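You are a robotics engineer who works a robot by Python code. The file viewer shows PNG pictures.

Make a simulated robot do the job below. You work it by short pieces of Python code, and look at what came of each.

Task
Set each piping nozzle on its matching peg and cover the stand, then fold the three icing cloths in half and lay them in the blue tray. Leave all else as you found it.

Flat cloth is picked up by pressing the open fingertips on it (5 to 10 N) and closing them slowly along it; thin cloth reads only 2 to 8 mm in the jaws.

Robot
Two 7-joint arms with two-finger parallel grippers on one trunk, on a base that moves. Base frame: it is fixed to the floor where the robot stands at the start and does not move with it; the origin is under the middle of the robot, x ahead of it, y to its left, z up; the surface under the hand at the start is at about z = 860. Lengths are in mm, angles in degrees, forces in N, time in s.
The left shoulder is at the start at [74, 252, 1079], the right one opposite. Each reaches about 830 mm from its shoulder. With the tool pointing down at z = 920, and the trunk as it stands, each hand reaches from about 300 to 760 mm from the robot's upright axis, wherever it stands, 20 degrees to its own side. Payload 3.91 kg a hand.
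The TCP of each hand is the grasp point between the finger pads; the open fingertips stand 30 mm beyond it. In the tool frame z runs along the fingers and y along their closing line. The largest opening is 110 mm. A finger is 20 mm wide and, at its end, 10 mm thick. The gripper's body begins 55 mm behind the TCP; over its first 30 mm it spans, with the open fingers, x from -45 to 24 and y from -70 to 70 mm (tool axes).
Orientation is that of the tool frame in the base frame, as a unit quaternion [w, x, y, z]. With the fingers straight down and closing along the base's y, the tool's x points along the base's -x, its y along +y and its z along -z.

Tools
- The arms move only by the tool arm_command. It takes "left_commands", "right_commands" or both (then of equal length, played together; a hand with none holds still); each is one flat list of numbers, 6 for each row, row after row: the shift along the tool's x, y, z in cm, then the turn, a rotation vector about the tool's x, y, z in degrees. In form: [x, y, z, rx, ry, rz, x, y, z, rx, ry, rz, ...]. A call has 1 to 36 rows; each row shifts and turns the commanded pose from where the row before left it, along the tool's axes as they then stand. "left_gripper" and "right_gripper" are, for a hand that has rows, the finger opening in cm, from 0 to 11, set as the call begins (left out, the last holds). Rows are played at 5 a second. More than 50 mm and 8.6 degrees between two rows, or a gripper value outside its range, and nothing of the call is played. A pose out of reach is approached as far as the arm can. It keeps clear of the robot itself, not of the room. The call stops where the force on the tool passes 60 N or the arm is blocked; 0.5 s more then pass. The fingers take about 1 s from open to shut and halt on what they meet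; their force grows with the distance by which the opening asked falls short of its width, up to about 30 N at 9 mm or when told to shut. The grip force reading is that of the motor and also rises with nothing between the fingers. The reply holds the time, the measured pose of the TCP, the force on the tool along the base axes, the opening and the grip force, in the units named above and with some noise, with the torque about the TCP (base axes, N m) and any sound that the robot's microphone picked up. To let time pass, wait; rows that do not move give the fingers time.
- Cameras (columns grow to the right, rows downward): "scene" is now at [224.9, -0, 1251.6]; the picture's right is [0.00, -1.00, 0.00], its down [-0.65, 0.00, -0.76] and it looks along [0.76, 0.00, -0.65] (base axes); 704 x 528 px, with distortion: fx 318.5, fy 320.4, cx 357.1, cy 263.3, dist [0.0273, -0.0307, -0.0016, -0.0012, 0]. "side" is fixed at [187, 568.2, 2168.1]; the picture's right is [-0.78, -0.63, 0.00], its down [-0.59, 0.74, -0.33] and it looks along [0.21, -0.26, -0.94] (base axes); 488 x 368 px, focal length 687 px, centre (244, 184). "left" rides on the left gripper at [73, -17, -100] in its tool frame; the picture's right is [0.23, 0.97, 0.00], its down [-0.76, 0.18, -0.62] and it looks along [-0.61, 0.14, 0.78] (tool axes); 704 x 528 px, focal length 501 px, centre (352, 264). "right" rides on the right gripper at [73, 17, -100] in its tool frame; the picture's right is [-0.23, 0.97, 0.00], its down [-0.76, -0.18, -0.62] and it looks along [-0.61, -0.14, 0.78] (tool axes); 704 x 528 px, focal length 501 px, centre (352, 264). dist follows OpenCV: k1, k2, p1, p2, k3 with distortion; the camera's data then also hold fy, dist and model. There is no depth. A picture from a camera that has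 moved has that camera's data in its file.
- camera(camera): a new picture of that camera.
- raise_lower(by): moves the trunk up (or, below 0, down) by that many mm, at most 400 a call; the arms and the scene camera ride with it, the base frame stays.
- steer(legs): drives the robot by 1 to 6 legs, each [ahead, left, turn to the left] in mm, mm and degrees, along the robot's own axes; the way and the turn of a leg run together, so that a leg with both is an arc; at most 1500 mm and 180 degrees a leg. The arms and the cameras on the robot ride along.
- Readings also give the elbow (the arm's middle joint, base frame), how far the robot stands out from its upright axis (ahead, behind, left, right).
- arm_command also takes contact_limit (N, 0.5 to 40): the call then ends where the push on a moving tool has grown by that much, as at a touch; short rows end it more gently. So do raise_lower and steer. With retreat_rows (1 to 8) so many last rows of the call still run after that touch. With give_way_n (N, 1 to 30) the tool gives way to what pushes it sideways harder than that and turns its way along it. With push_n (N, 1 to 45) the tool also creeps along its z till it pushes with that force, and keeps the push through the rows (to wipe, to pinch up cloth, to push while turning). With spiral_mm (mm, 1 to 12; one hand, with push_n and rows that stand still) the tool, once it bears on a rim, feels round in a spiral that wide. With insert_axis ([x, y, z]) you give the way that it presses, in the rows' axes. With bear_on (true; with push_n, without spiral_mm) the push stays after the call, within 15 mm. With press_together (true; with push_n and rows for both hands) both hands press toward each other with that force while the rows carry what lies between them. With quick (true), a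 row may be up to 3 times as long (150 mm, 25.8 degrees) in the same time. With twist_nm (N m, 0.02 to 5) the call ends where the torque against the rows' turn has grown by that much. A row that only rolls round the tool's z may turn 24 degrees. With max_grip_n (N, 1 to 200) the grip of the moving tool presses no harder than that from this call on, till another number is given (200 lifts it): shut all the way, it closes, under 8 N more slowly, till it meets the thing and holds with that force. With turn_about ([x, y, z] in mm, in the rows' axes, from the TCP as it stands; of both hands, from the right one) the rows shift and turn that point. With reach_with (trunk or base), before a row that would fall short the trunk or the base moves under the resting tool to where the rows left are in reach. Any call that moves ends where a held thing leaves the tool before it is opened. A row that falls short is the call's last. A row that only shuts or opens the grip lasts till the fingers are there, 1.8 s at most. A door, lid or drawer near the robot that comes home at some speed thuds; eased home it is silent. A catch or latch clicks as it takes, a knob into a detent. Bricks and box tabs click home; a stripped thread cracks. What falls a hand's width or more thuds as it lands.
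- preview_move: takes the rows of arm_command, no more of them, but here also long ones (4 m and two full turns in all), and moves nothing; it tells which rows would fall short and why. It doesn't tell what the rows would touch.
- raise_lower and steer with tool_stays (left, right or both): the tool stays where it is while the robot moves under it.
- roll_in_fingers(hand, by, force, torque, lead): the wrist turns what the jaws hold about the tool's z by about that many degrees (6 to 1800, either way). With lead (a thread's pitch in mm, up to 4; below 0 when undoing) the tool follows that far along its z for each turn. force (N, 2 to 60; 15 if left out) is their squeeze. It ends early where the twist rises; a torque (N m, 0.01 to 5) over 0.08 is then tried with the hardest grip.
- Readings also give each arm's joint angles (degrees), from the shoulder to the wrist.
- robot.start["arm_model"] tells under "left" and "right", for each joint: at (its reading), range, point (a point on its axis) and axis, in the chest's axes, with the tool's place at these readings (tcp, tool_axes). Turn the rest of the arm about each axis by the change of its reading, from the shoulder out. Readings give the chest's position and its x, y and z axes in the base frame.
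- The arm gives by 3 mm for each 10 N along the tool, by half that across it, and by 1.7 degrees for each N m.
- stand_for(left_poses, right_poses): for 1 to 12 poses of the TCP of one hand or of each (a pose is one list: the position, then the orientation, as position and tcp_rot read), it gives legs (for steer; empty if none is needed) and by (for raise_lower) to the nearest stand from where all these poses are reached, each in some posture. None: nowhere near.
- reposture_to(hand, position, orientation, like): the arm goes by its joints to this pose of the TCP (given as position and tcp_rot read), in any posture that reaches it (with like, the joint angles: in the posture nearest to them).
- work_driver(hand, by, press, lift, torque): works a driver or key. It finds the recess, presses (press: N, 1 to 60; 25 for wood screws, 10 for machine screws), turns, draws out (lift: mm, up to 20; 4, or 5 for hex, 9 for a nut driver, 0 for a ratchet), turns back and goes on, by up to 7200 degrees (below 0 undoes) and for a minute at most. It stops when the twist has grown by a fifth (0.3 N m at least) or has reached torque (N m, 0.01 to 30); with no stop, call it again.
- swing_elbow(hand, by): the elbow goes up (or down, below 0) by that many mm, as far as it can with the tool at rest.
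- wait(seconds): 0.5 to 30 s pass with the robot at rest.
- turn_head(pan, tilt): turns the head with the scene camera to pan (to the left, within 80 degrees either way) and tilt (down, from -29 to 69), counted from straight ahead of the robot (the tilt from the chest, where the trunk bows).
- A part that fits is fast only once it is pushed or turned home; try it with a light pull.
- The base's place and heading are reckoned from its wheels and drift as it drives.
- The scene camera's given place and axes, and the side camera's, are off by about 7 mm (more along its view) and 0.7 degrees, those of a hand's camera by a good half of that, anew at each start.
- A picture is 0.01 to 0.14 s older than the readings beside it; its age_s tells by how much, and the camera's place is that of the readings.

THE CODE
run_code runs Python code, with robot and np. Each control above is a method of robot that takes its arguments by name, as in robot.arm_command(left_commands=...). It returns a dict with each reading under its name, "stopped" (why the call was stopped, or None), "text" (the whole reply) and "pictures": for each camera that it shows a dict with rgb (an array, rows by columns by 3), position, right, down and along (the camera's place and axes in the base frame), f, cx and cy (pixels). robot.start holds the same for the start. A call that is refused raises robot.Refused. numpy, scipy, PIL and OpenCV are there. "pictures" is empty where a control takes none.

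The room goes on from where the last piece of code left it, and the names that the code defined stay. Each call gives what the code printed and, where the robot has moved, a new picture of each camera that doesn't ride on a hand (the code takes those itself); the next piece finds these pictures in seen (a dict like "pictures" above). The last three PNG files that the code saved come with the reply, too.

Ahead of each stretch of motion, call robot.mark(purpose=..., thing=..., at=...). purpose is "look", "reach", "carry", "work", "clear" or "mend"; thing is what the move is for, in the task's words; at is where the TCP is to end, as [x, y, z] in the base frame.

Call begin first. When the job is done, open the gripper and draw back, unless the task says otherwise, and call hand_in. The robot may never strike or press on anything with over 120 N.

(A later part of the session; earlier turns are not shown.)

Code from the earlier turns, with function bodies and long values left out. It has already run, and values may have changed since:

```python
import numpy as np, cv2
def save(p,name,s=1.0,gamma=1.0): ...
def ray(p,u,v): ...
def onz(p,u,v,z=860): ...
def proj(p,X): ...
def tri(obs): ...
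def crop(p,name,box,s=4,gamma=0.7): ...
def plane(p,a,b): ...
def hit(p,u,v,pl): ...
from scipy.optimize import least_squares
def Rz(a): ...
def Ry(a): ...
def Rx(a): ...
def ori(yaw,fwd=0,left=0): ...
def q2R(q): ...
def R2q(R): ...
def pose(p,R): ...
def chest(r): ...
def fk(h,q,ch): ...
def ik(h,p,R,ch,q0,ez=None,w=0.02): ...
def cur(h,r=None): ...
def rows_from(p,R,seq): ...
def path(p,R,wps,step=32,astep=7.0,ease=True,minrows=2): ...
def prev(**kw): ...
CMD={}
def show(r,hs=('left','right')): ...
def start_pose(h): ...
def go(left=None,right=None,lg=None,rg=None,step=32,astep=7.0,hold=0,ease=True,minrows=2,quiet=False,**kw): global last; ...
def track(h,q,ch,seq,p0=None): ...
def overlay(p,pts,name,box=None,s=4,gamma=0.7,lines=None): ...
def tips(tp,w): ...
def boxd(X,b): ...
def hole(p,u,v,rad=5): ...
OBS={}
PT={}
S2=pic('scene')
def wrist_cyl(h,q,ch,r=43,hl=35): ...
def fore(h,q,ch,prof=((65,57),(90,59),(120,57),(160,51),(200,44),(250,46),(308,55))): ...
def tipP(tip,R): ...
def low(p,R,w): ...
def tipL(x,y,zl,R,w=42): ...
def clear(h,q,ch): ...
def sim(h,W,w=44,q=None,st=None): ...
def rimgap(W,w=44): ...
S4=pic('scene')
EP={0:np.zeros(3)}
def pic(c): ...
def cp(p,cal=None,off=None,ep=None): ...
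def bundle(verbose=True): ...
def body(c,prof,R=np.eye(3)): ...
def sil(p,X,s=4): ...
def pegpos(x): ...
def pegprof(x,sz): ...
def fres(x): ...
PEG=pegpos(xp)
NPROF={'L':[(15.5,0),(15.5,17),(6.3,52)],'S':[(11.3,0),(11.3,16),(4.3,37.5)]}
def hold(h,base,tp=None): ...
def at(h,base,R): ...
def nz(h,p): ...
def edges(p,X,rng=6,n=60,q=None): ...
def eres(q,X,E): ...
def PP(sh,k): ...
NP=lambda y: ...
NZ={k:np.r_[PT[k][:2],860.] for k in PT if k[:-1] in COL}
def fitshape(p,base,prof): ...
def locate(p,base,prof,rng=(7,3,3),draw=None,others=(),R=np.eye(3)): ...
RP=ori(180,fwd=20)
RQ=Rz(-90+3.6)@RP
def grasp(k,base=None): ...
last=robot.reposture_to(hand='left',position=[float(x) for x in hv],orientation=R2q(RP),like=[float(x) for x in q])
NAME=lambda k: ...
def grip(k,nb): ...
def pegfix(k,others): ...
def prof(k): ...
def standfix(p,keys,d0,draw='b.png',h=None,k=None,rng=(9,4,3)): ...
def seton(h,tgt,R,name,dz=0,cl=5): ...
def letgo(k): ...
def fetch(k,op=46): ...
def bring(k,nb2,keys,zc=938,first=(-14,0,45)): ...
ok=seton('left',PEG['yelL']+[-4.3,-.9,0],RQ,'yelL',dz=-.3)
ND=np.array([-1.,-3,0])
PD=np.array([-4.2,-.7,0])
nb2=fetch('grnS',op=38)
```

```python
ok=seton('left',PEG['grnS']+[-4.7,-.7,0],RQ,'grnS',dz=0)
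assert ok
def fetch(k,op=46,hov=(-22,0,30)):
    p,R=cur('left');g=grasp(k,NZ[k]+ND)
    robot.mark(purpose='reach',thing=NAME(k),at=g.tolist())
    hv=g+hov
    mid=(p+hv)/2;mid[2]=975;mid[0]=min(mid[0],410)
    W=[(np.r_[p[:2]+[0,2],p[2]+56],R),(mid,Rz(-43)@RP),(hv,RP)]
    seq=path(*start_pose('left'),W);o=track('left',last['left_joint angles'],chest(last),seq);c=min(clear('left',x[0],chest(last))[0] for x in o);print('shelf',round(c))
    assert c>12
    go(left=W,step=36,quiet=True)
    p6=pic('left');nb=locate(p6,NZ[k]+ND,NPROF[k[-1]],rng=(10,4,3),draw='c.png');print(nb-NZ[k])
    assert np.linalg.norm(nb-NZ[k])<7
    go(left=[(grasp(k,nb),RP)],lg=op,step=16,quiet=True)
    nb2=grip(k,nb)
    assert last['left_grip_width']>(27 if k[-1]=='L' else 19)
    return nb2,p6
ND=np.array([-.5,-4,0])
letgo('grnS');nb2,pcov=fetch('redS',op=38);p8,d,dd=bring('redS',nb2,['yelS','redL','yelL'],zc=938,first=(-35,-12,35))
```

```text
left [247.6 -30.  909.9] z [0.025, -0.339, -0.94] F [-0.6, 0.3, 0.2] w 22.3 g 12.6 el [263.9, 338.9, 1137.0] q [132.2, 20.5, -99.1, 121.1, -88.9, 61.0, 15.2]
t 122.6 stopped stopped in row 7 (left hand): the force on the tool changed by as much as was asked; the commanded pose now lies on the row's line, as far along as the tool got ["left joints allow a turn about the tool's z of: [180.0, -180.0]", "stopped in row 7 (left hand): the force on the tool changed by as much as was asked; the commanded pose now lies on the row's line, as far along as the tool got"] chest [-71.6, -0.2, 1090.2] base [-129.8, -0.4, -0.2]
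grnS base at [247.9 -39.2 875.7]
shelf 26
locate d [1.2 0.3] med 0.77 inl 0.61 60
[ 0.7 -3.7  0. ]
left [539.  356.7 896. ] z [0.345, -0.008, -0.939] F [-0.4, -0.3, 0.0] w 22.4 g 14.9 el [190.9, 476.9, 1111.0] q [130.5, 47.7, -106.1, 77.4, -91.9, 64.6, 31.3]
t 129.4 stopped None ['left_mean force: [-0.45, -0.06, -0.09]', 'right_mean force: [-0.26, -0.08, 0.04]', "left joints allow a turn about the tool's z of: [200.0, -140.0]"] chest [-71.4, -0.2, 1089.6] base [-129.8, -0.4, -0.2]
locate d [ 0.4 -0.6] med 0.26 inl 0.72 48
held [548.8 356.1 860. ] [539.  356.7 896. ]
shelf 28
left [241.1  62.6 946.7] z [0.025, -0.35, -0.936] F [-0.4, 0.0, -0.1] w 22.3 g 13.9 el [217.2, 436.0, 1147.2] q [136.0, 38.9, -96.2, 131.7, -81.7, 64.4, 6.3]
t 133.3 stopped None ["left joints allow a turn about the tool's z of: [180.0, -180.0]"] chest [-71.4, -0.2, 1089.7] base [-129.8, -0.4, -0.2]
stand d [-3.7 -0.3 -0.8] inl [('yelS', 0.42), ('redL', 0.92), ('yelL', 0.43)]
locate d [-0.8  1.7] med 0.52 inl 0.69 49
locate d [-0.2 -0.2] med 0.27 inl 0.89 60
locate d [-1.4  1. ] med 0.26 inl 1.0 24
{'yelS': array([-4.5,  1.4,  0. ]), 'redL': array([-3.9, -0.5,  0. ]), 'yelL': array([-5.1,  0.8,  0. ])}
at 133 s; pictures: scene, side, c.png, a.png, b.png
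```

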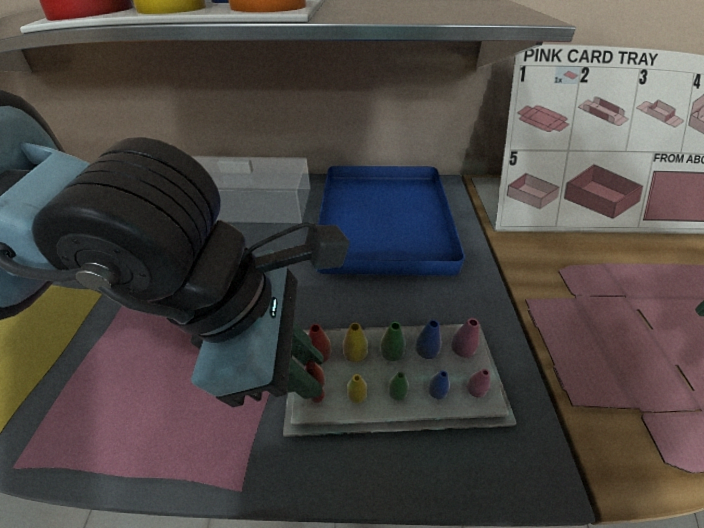

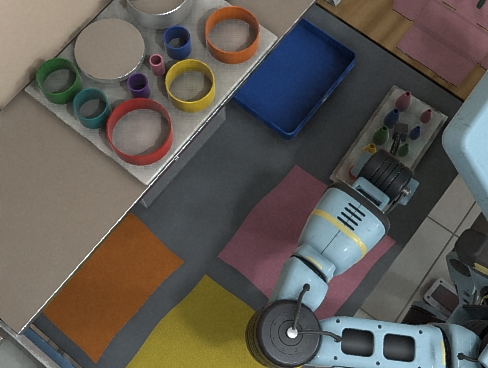

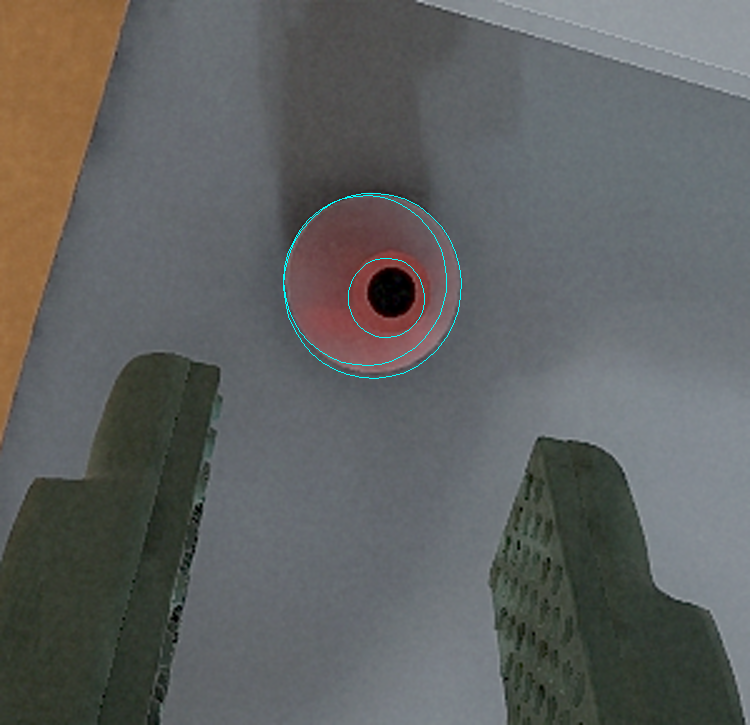

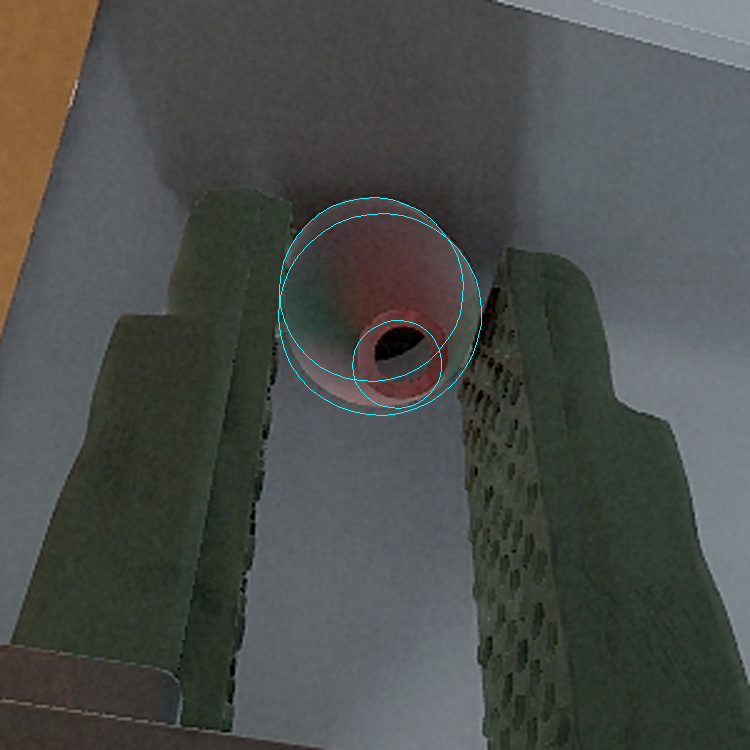

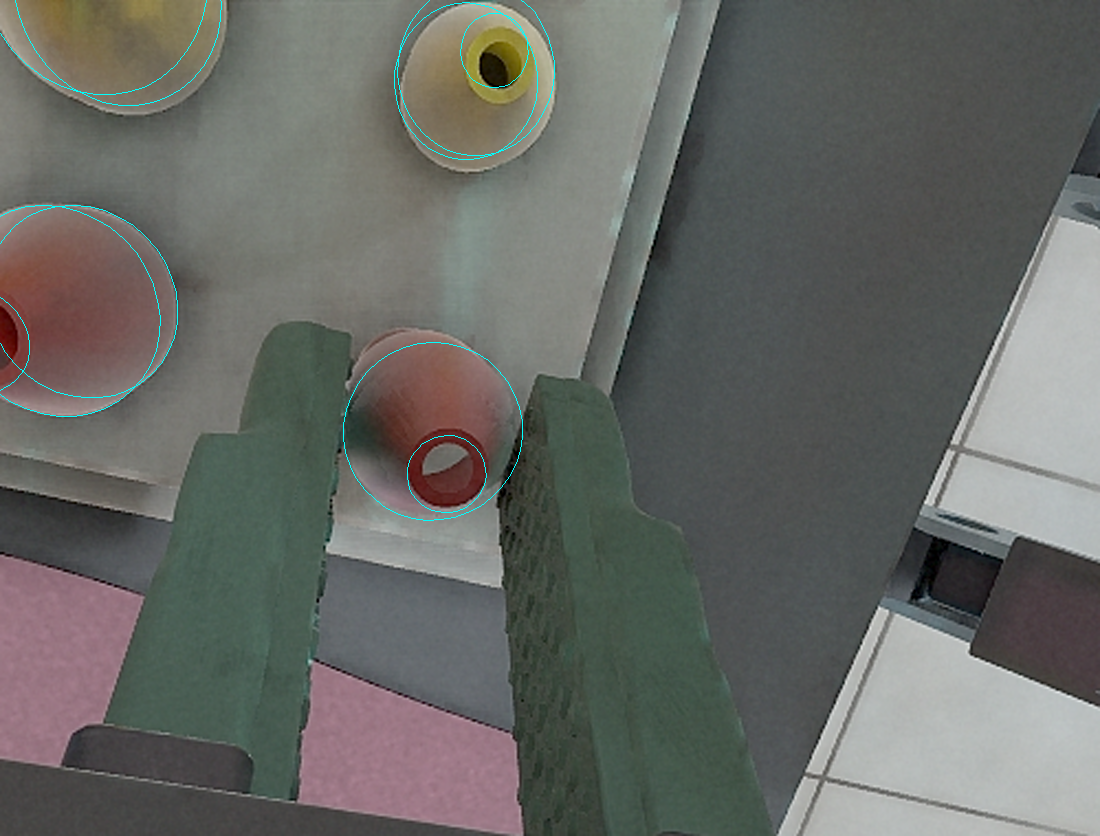

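```python
ok=seton('left',PEG['redS']+[-4.4,-.5,0],RQ,'redS',dz=0)
assert ok
letgo('redS')
cS4=cp(S4)
for z in(948,950,952):print(z,[onz(cS4,120+u/5,145+v/5,z) for u,v in[(489,86),(643,86),(655,76)]])
print('handle foot',[onz(cS4,120+u/5,145+v/5,930) for u,v in[(503,137),(652,139),(663,126)]])
print('top',[onz(cS4,120+u/5,145+v/5,930) for u,v in[(192,213),(883,228),(934,64),(330,56)]])
print('foot',[onz(cS4,120+u/5,145+v/5,860) for u,v in[(270,379),(908,389),(951,218),(392,215)]])
crop(S2,'a.png',(170,180,260,230),12,0.6)
RC=ori(180,fwd=45)
def cov(c,z,yaw=0): R=Rz(yaw)@RC;return (np.r_[c,z+79.5]+Rz(yaw)@[4,0,0]-30*R[:,2],R)
for b in(0,40,70):
    W=[([260,80,985],RQ),([450,230,985],ori(180,fwd=35)),cov([646,246],860),cov([480,230],872),cov([380+b,100],940),cov([275+b,-38],938,3.6),cov([275+b,-38],868,3.6)]
    print(b,prev(left=W))
```

```text
left [240.8  62.7 913.3] z [0.025, -0.35, -0.936] F [-0.2, 0.2, -0.1] w 22.3 g 13.8 el [221.1, 434.9, 1131.7] q [132.9, 38.5, -100.1, 132.3, -87.8, 61.5, 7.5]
t 135.1 stopped None ["left joints allow a turn about the tool's z of: [180.0, -180.0]"] chest [-71.6, -0.2, 1090.6] base [-129.8, -0.4, -0.2]
redS base at [241.3  52.6 877.4]
948 [array([651.4, 279.8, 948. ]), array([652.9, 221.8, 948. ]), array([660.8, 219.4, 948. ])]
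950 [array([647.6, 277.9, 950. ]), array([649. , 220.3, 950. ]), array([656.9, 217.9, 950. ])]
952 [array([643.7, 275.9, 952. ]), array([645.1, 218.8, 952. ]), array([653. , 216.4, 952. ])]
handle foot [array([646.1, 278.3, 930. ]), array([646., 221., 930.]), array([656. , 219.4, 930. ])]
top [array([589.7, 372. , 930. ]), array([585.6, 122.9, 930. ]), array([709.2, 121.4, 930. ]), array([710.4, 371.1, 930. ])]
foot [array([585.2, 370.6, 860. ]), array([584.4, 122.8, 860. ]), array([706.9, 121.9, 860. ]), array([703.6, 368. , 860. ])]
0 left hand would fall short: row 7 (row 7: the arm would meet the robot's body; short by 41.0 mm and 0.0 degrees; another posture of the arm reaches the last pose; with reach_with the robot looks for a place from which the rows are in reach)
40 every row is in reach
70 every row is in reach
at 136 s; pictures: scene, side, a.png
```

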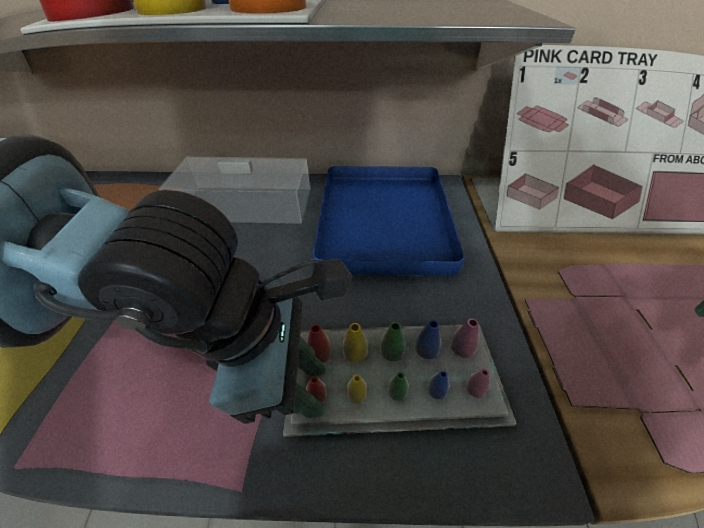

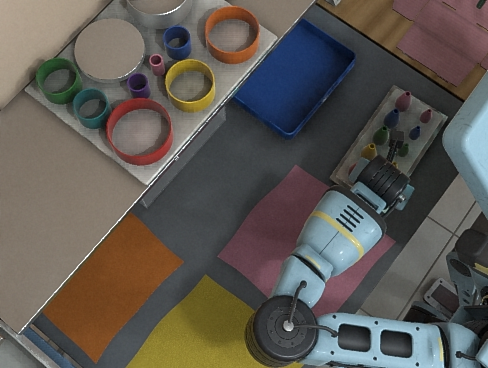

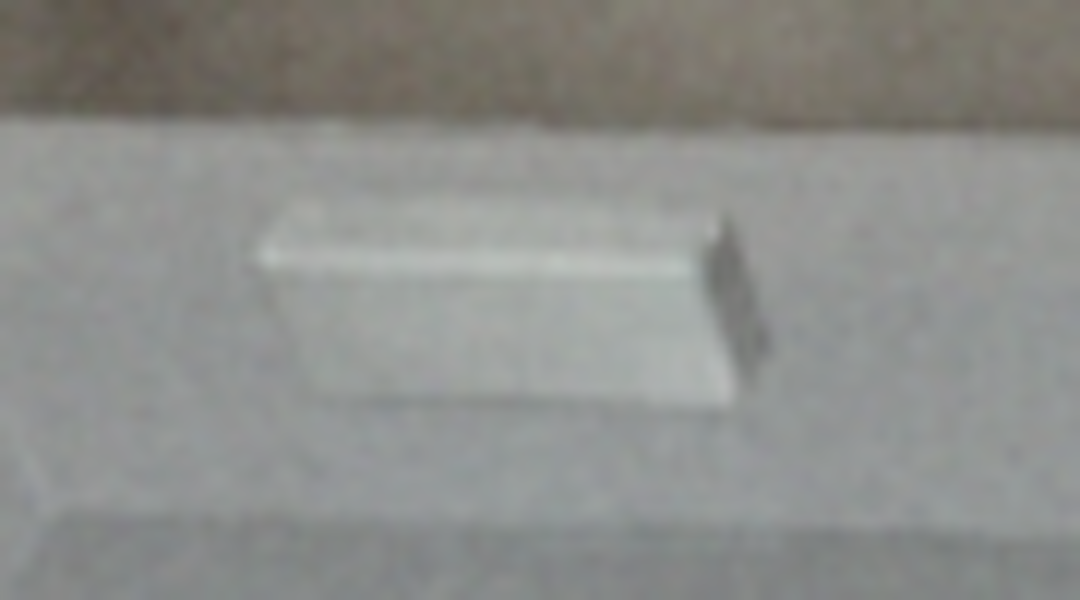

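```python
def cov(c,z,yaw=0): R=Rz(yaw)@RC;return (np.r_[c,z+82]+Rz(yaw)@[4,0,0]-30*R[:,2],R)
p,R=cur('left');g=cov([646,243.5],860)[0]
robot.mark(purpose='reach',thing="the stand's cover",at=g.tolist())
go(left=[(p+[0,14,50],R)],step=26,ease=False,quiet=True) if False else None
W=[(p+[0,6,54],R),([400,170,985],Rz(-40)@ori(180,fwd=33)),(g+[-42,0,16],RC)]
sim('left',W,34)
go(left=W,step=36)
pc=pic('left');save(pc,'left.png',2,0.9)
```

```text
[[192 194 195 195 199 201 201 200 197 192 187 179 167 154 143 133 125 117
  108 100  91  82  72  63  53  44  35  27  21  19]
 [304 304 304 304 303 301 299 296 294 293 293 292 293 293 293 293 292 292
  291 289 288 286 284 283 281 279 278 277 277 277]
 [ 62  64  65  66  65  65  64  64  64  63  63  63  62  61  61  60  60  59
   59  59  58  58  58  58  58  58  58  58  57  57]
 [890 907 925 935 938 941 943 945 947 949 950 951 952 953 954 954 954 954
  954 954 954 954 954 954 954 953 953 952 951 951]] [ 132.6   40.1 -101.7   86.7 -117.9   57.4   58. ] [ 216.9  442.4 1128.7]
left [588.4 241.4 979.8] z [0.704, -0.0, -0.71] F [-0.5, -0.2, -0.1] w 34.3 g 0.0 el [217.8, 439.9, 1130.2] q [133.1, 39.6, -102.2, 86.1, -117.2, 57.2, 57.4]
t 139.6 stopped None ["left joints allow a turn about the tool's z of: [240.0, -120.0]"] chest [-71.5, -0.3, 1089.7] base [-129.8, -0.4, -0.2]
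at 140 s; pictures: scene, side, left.png
```

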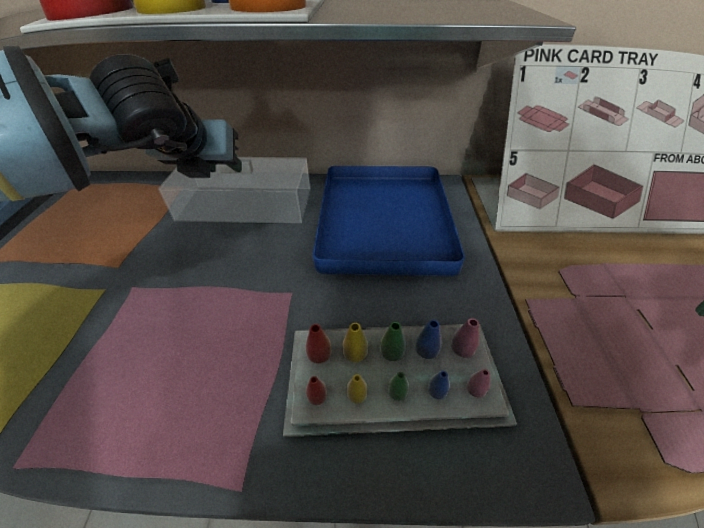

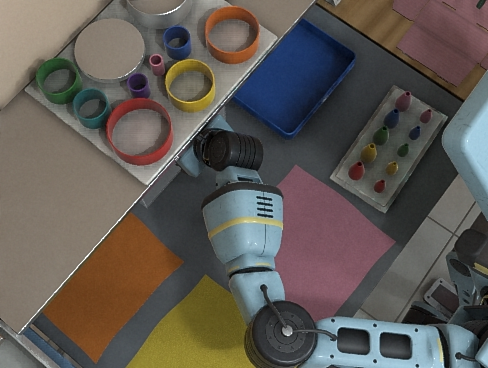

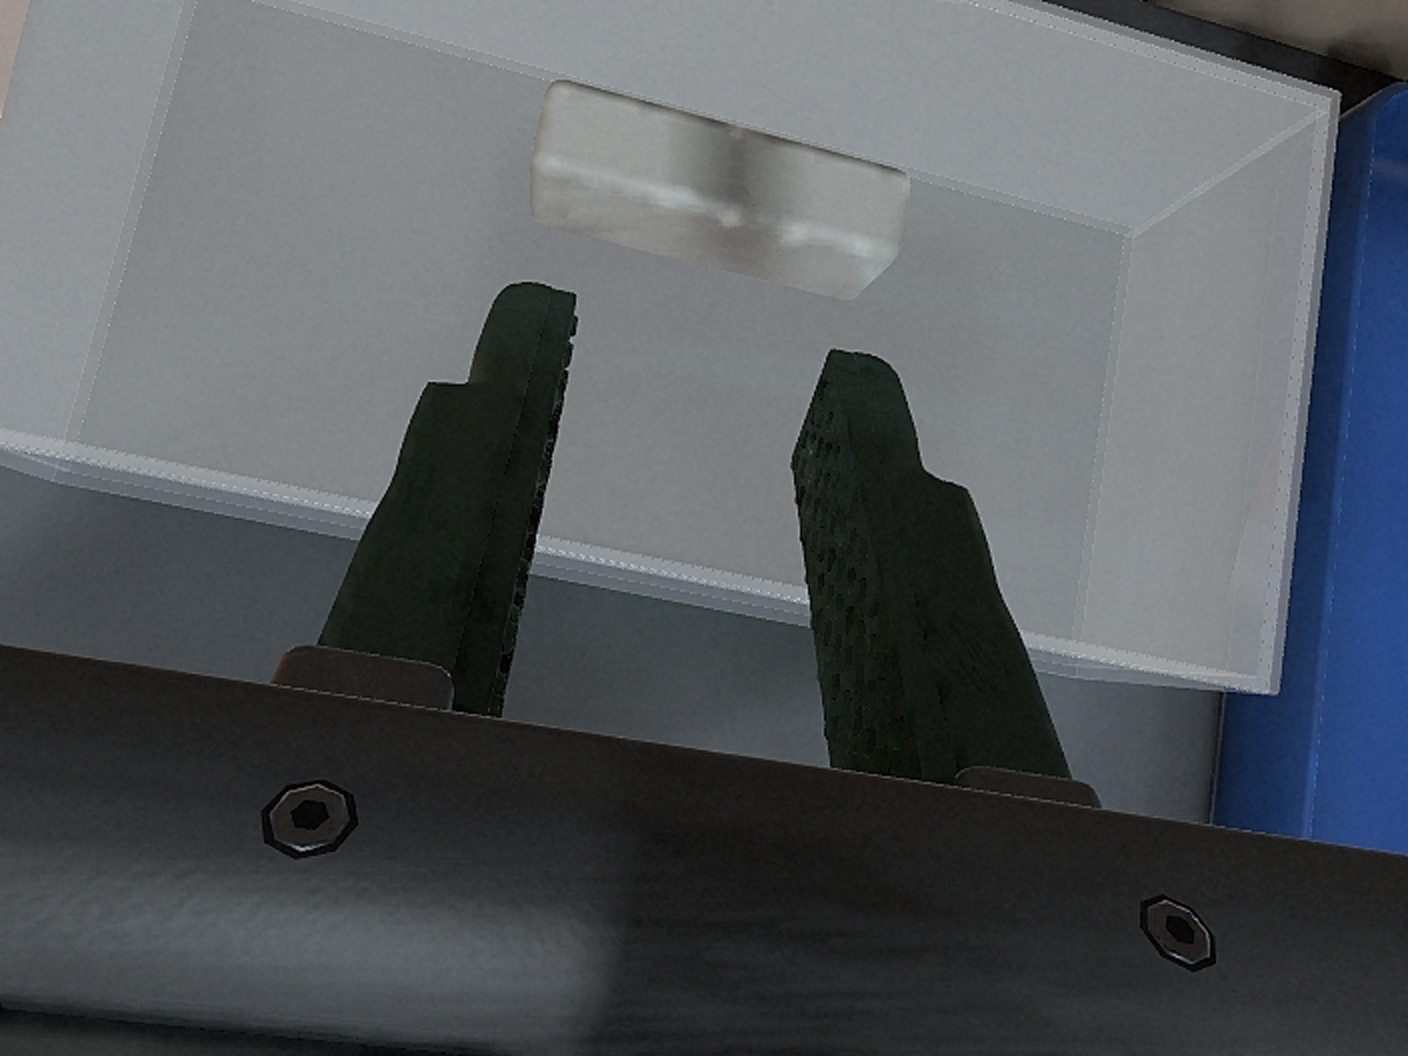

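```python
q=cp(pc)
for z in(930,932):print(z,'top FR,BR',[onz(q,u/2,v/2,z) for u,v in[(1279,694),(1340,92)]],'front edge',[onz(q,u/2,v/2,z) for u,v in[(0,447),(560,553)]],'back edge',onz(q,985/2,0,z),'hfoot',[onz(q,u/2,v/2,z) for u,v in[(534,222),(853,299)]])
for z in(952,954):print(z,[onz(q,u/2,v/2,z) for u,v in[(552,79),(912,172),(532,160),(900,255)]])
print('foot',[onz(q,u/2,v/2,860) for u,v in[(1129,238),(194,10),(80,440),(1073,640)]])
for k,uv in (('covFRt',(1279,694)),):print(tri([(cp(p),u,v) for p,u,v in OBS[k]]+[(q,uv[0]/2,uv[1]/2)]))
```

```text
930 top FR,BR [array([580.6, 119.5, 930. ]), array([701.7, 118.2, 930. ])] front edge [array([585.2, 342.9, 930. ]), array([583.8, 254.8, 930. ])] back edge [701.3 194.3 930. ] hfoot [array([639.4, 269.1, 930. ]), array([638. , 211.2, 930. ])]
932 top FR,BR [array([580.5, 121.1, 932. ]), array([700.2, 119.8, 932. ])] front edge [array([585.1, 341.9, 932. ]), array([583.6, 254.8, 932. ])] back edge [699.8 195.  932. ] hfoot [array([638.6, 269. , 932. ]), array([637.2, 211.7, 932. ])]
952 [array([653.5, 268.6, 952. ]), array([652.2, 210.3, 952. ]), array([640.1, 269.3, 952. ]), array([638.2, 210.3, 952. ])]
954 [array([652.4, 268.5, 954. ]), array([651.1, 210.9, 954. ]), array([639.2, 269.1, 954. ]), array([637.3, 211. , 954. ])]
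foot [array([698.2, 120.3, 860. ]), array([700.4, 361.2, 860. ]), array([595.3, 363.5, 860. ]), array([589. , 122.9, 860. ])]
(array([581.5, 122.1, 931.6]), [np.float64(0.784433638298749), np.float64(1.0866563066861834), np.float64(2.653114036809857), np.float64(0.8106545382087885), np.float64(1.4404080456012827)])
at 140 s; pictures: none, as the robot has not moved
```

```python
Rg=Rz(-0.8)@RC;g=np.array([649,240.2,941.])-30*Rg[:,2]
p,R=start_pose('left')
seq=[(p+(g-p)*t,Rg) for t in(.03,.1,.22,.42,.68,.9,1)]
last=robot.arm_command(left_commands=rows_from(p,R,seq),left_gripper=7.8);CMD['left']=(g,Rg);show(last,['left'])
pc2=pic('left');save(pc2,'a.png',1.5,0.9)
if abs(last['left_ft_force'][2])<2 and not last['stopped']:
    go(left=[],lg=0,max_grip_n=200)
    pc3=pic('left');save(pc3,'left.png',2,0.9)
```

```text
left [627.3 240.5 962.3] z [0.709, -0.007, -0.705] F [-0.1, -0.1, -0.1] w 78.1 g 0.0 el [237.2, 414.0, 1116.0] q [129.5, 34.3, -101.3, 74.4, -115.5, 52.7, 51.4]
t 141.3 stopped None ["left joints allow a turn about the tool's z of: [230.0, -130.0]"] chest [-71.4, -0.2, 1089.7] base [-129.8, -0.4, -0.2]
left [627.3 240.5 962.2] z [0.709, -0.01, -0.705] F [-0.2, 0.0, 0.0] w 59.5 g 30.0 el [237.2, 414.0, 1116.0] q [129.5, 34.3, -101.3, 74.5, -115.5, 52.7, 51.4]
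t 142.3 stopped None ['left_mean force: [-0.25, -0.37, -0.09]', 'right_mean force: [-0.38, -0.18, 0.17]', "left joints allow a turn about the tool's z of: [230.0, -130.0]"] chest [-71.4, -0.2, 1089.7] base [-129.8, -0.3, -0.2]
at 142 s; pictures: scene, side, a.png, left.png
```

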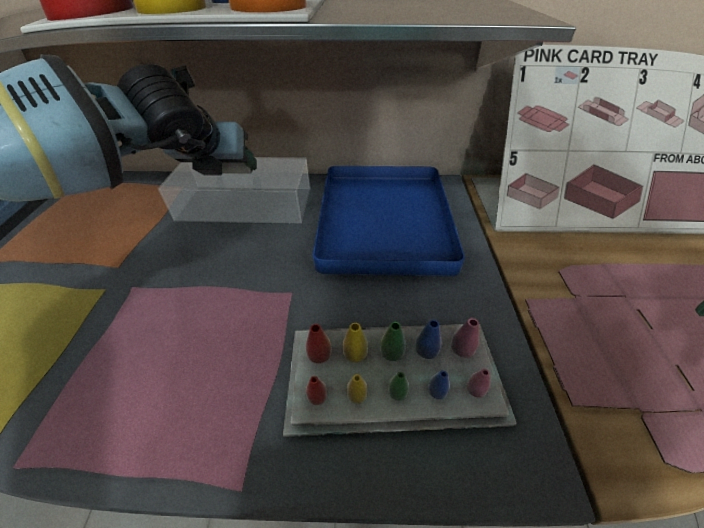

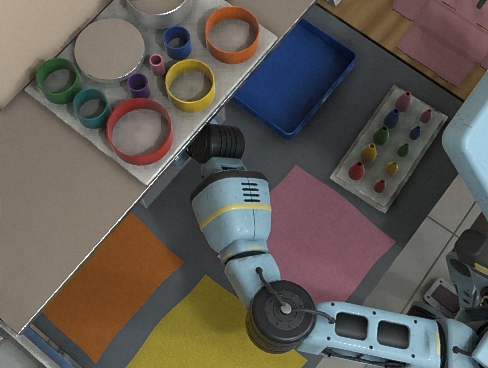

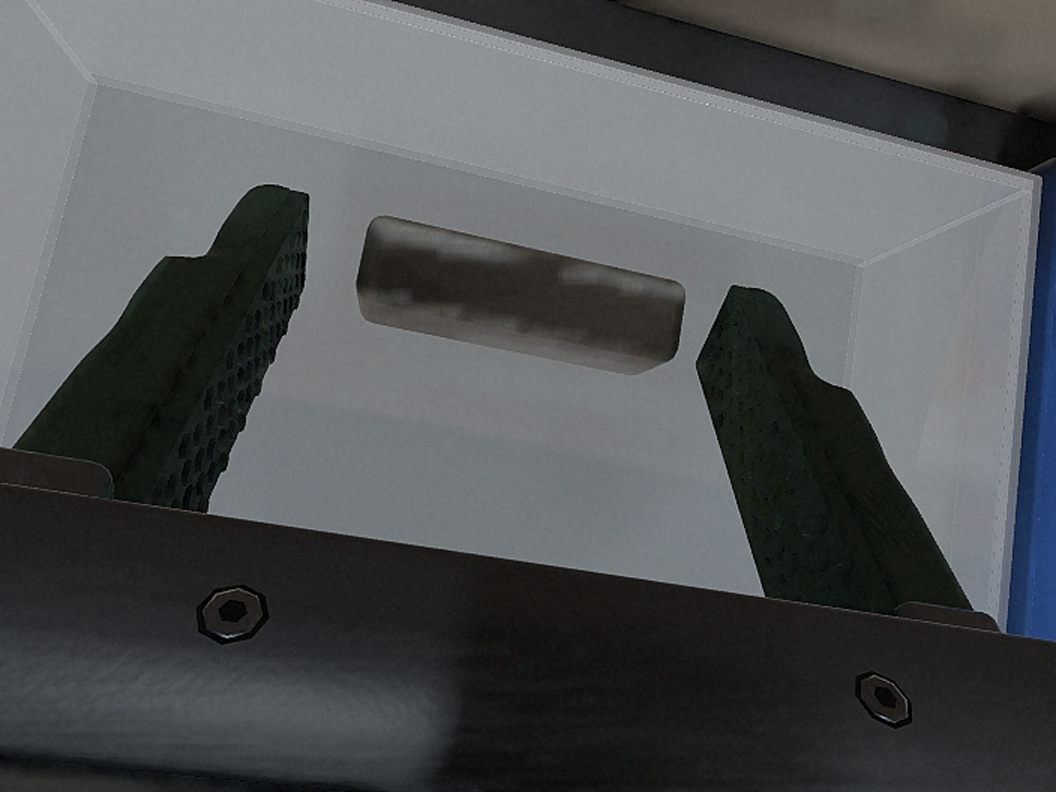

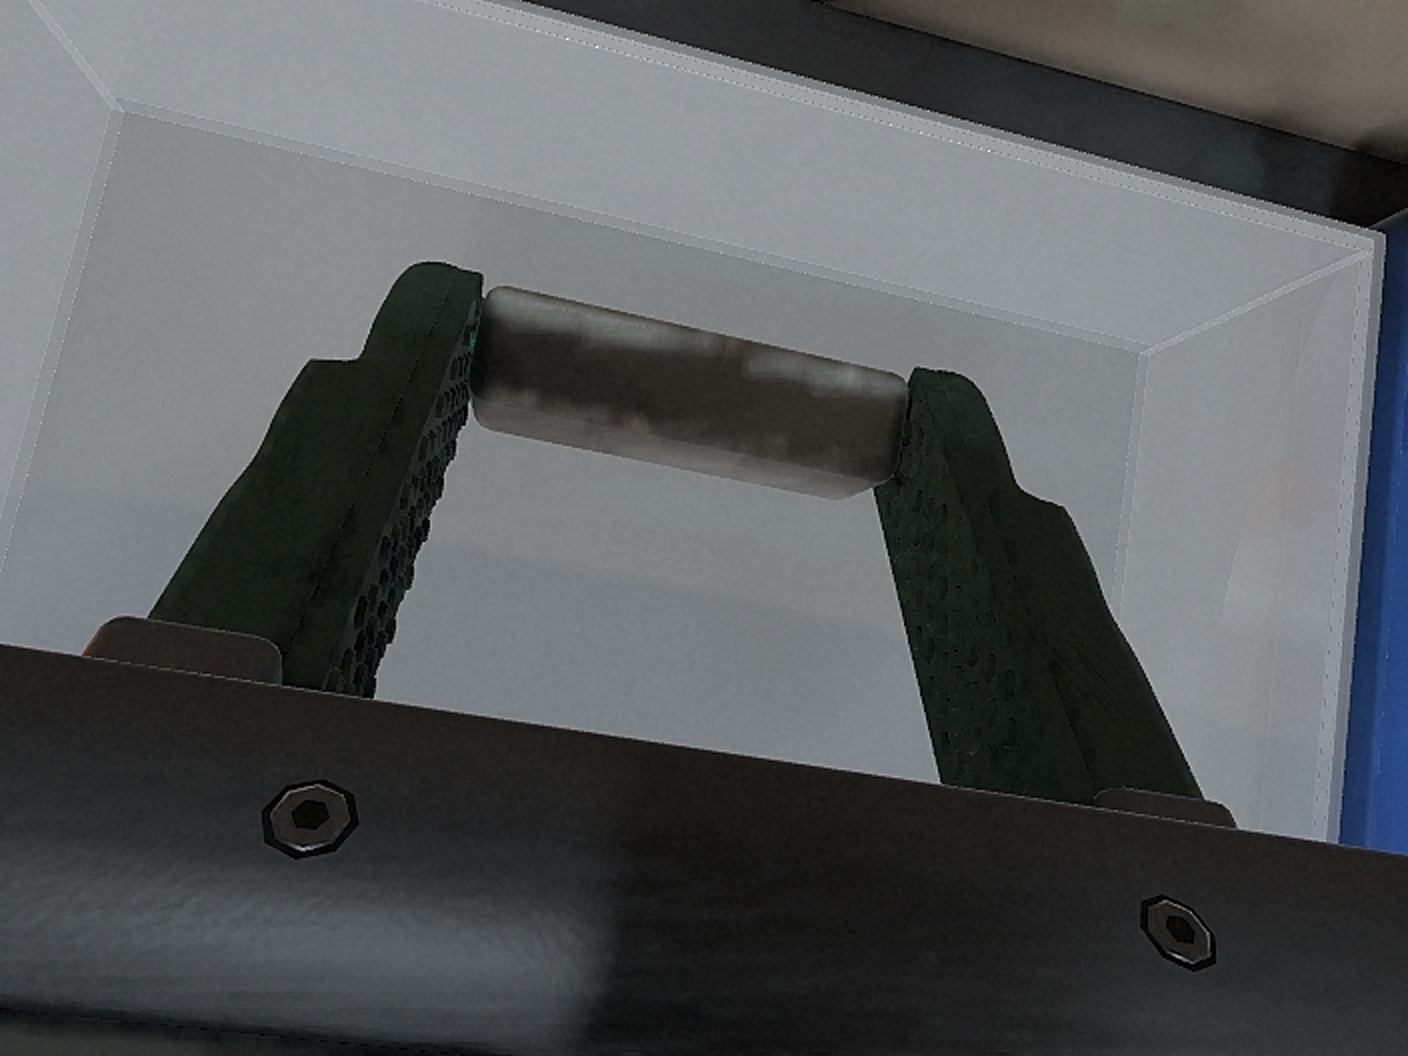

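```python
q=cp(pc3);cb=[onz(q,u/2,v/2,860) for u,v in[(122,112),(1141,356),(0,590),(1118,610)]];print(cb)
print('tops',[onz(q,u/2,v/2,930) for u,v in[(1386,234),(520,0),(1338,840)]])
GC=pc3['tcp']
robot.mark(purpose='carry',thing="the stand's cover",at=[259,-38,970])
p,R=start_pose('left')
go(left=[(p+[-4,0,7],R),(p+[-40,0,14],R)],step=14)
last=robot.steer(legs=[[-55,0,0]]);CMD.clear();show(last,['left'])
EP[1]=np.zeros(3);CUR=2
pc4=pic('left');save(pc4,'left.png',2,0.9);S5=pic('scene');save(S5,'scene.png',2,0.6)
```

```text
[array([705.4, 361. , 860. ]), array([698. , 121.6, 860. ]), array([601.5, 362.7, 860. ]), array([634.9, 121.1, 860. ])]
tops [array([701.8, 118.9, 930. ]), array([707.1, 274.5, 930. ]), array([595.3, 120. , 930. ])]
left [587.8 241.  975.8] z [0.709, -0.008, -0.705] F [-0.3, 0.2, -2.2] w 59.5 g 29.6 el [218.0, 440.9, 1129.0] q [132.7, 39.9, -102.4, 86.6, -117.8, 56.5, 57.6]
t 143.9 stopped None ["left joints allow a turn about the tool's z of: [240.0, -120.0]"] chest [-71.3, -0.2, 1090.2] base [-129.8, -0.4, -0.2]
left [535.  239.5 975.5] z [0.709, -0.011, -0.705] F [-0.2, 0.0, -2.2] w 59.5 g 30.0 el [165.0, 439.9, 1128.9] q [132.7, 39.8, -102.4, 86.6, -117.8, 56.5, 57.5]
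t 145.4 stopped None [] chest [-124.7, -0.1, 1090.2] base [-185.8, 1.3, -0.2]
at 145 s; pictures: scene, side, left.png, scene.png
```

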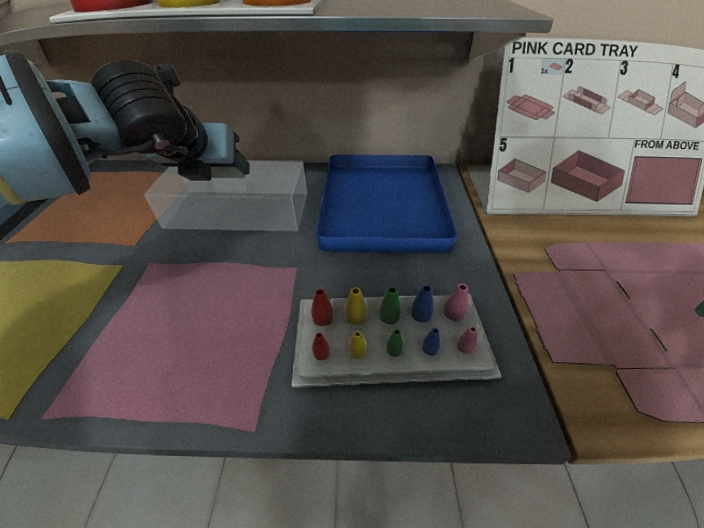

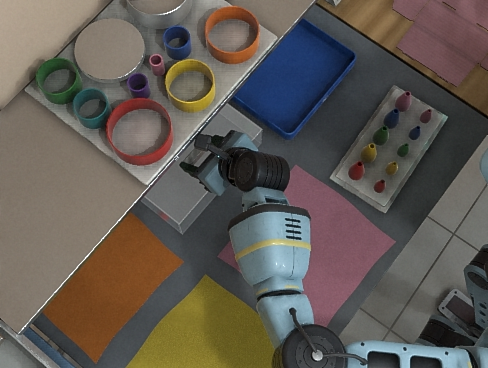

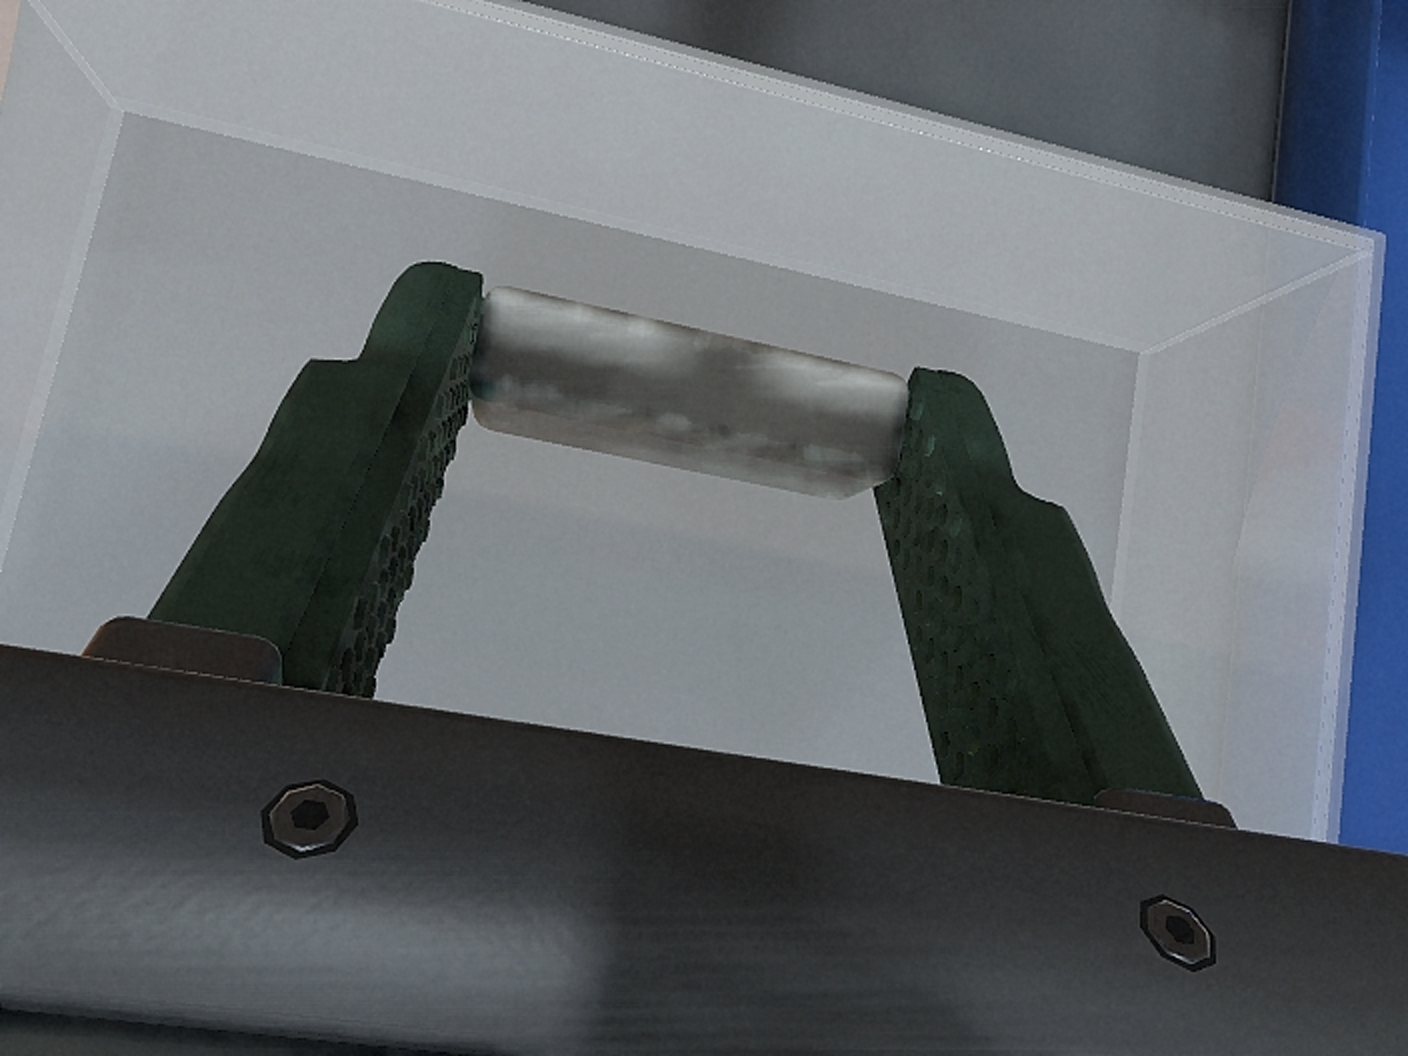

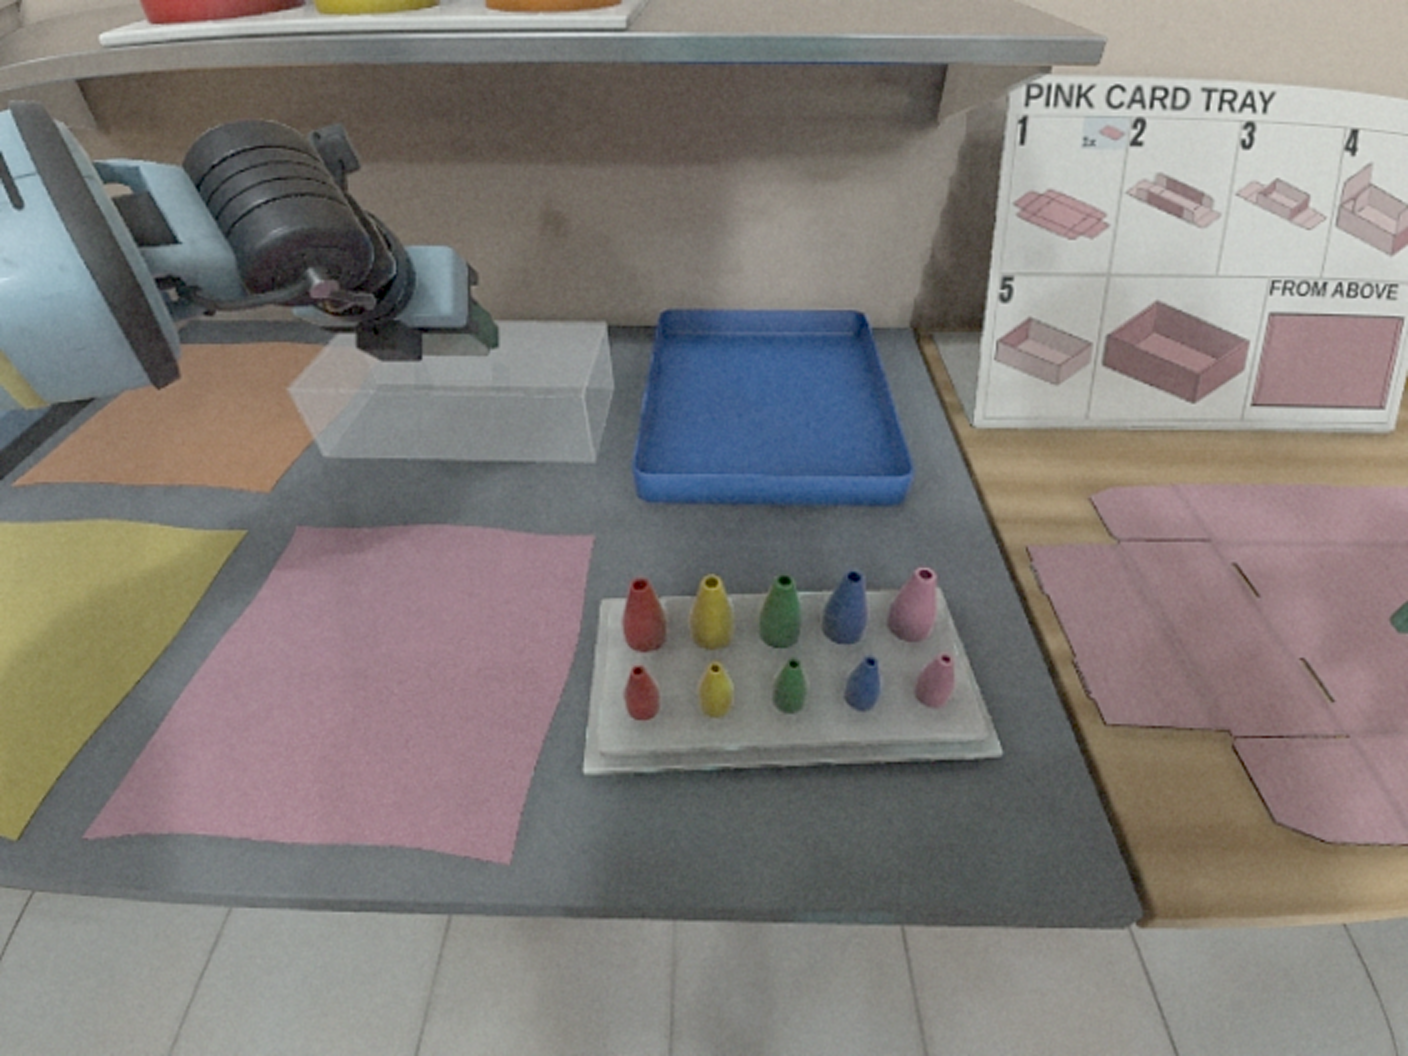

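```python
def drift(p,items,z=None):
    "items: (old xyz,u,v) seen in picture p of the current epoch -> SE2 old->new"
    q=cp(p)
    f=lambda e:np.concatenate([proj(q,Rz(e[2])@X+[e[0],e[1],0])[0]-[u,v] for X,u,v in items])
    s=least_squares(f,np.zeros(3));print('drift',s.x.round(2).tolist(),np.abs(s.fun).max().round(2));return s.x
it=[(PT['standFL'],600/2,599/2),(PT['standFR'],940/2,590/2),(PT['pc1'],297/2,527/2),(PT['pc2'],595/2,536/2),(PT['yc1'],248/2,531/2),(PT['oc1'],269/2,491/2)]
for k,(u,v) in dict(redL=(639,585),yelL=(711,582),grnL=(784,580),bluL=(853,577),pinkL=(925,574),redS=(638,671),pinkS=(946,660)).items(): it.append((PEG[k]+[0,0,52 if k[-1]=='L' else 38],u/2,v/2))
e2=drift(S5,it)
def mv(e,X): return np.array(X,float)@Rz(e[2]).T+[e[0],e[1],0]
EP[0]=np.r_[mv(e2,[*EP[0][:2],0])[:2],EP[0][2]+e2[2]];EP[1]=e2
for D in(PT,PEG):
    for k in D:D[k]=mv(e2,D[k])
SC=mv(e2,[279.7,-37.2,868]);SA=3.6+e2[2];print(SC,SA)
hold('left',[645,240.5,860],GC)
Rs=Rz(SA+1.4)@GC[1];T0=SC+[-4.5,-.7,0]
W=[at('left',[480,232,884],GC[1]),at('left',[385,190,936],Rz(1.5)@GC[1]),at('left',[305,40,941],Rz(4)@GC[1]),at('left',T0+[0,0,71],Rs)]
sim('left',W,60);print(prev(left=W+[at('left',T0,Rs)]))
go(left=W,step=30)
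pc5=pic('left');save(pc5,'left.png',2,0.9);S6=pic('scene');crop(S6,'scene.png',(260,200,540,420),5,0.6)
```

```text
drift [0.31, 1.18, -0.18] 1.08
[279.9 -36.9 868. ] 3.4218055912927543
[[  68   80   94  107  120  132  144  156  169  181  193  204  214  223
   231  238  241  244  247  244  237  232  228  225  223  221  221  220
   221  221]
 [ 321  322  323  325  327  329  331  332  334  336  337  338  339  340
   341  343  347  352  360  369  380  376  372  369  366  364  362  360
   359  359]
 [  57   58   60   61   63   65   67   69   71   73   76   77   79   81
    82   84   85   87   88   90   91   92   93   94   95   96   97   97
    98   98]
 [ 947  949  951  953  956  960  967  975  985  994 1002 1008 1010 1011
  1012 1012 1013 1013 1014 1014 1015 1015 1015 1015 1015 1014 1014 1014
  1013 1013]] [ 146.6    4.8  -92.4  116.3 -108.2   98.   114.1] [ 196.5  247.6 1222.2]
every row is in reach
left [ 257.3  -39.6 1041.8] z [0.708, 0.046, -0.705] F [-0.1, 0.0, -2.3] w 59.5 g 29.7 el [196.3, 248.1, 1221.0] q [146.2, 4.9, -92.2, 116.3, -108.6, 98.1, 113.8]
t 149.2 stopped None ["left joints allow a turn about the tool's z of: [290.0, -60.0]"] chest [-125.7, -0.2, 1090.8] base [-186.0, 1.3, -0.2]
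at 149 s; pictures: scene, side, left.png, scene.png
```

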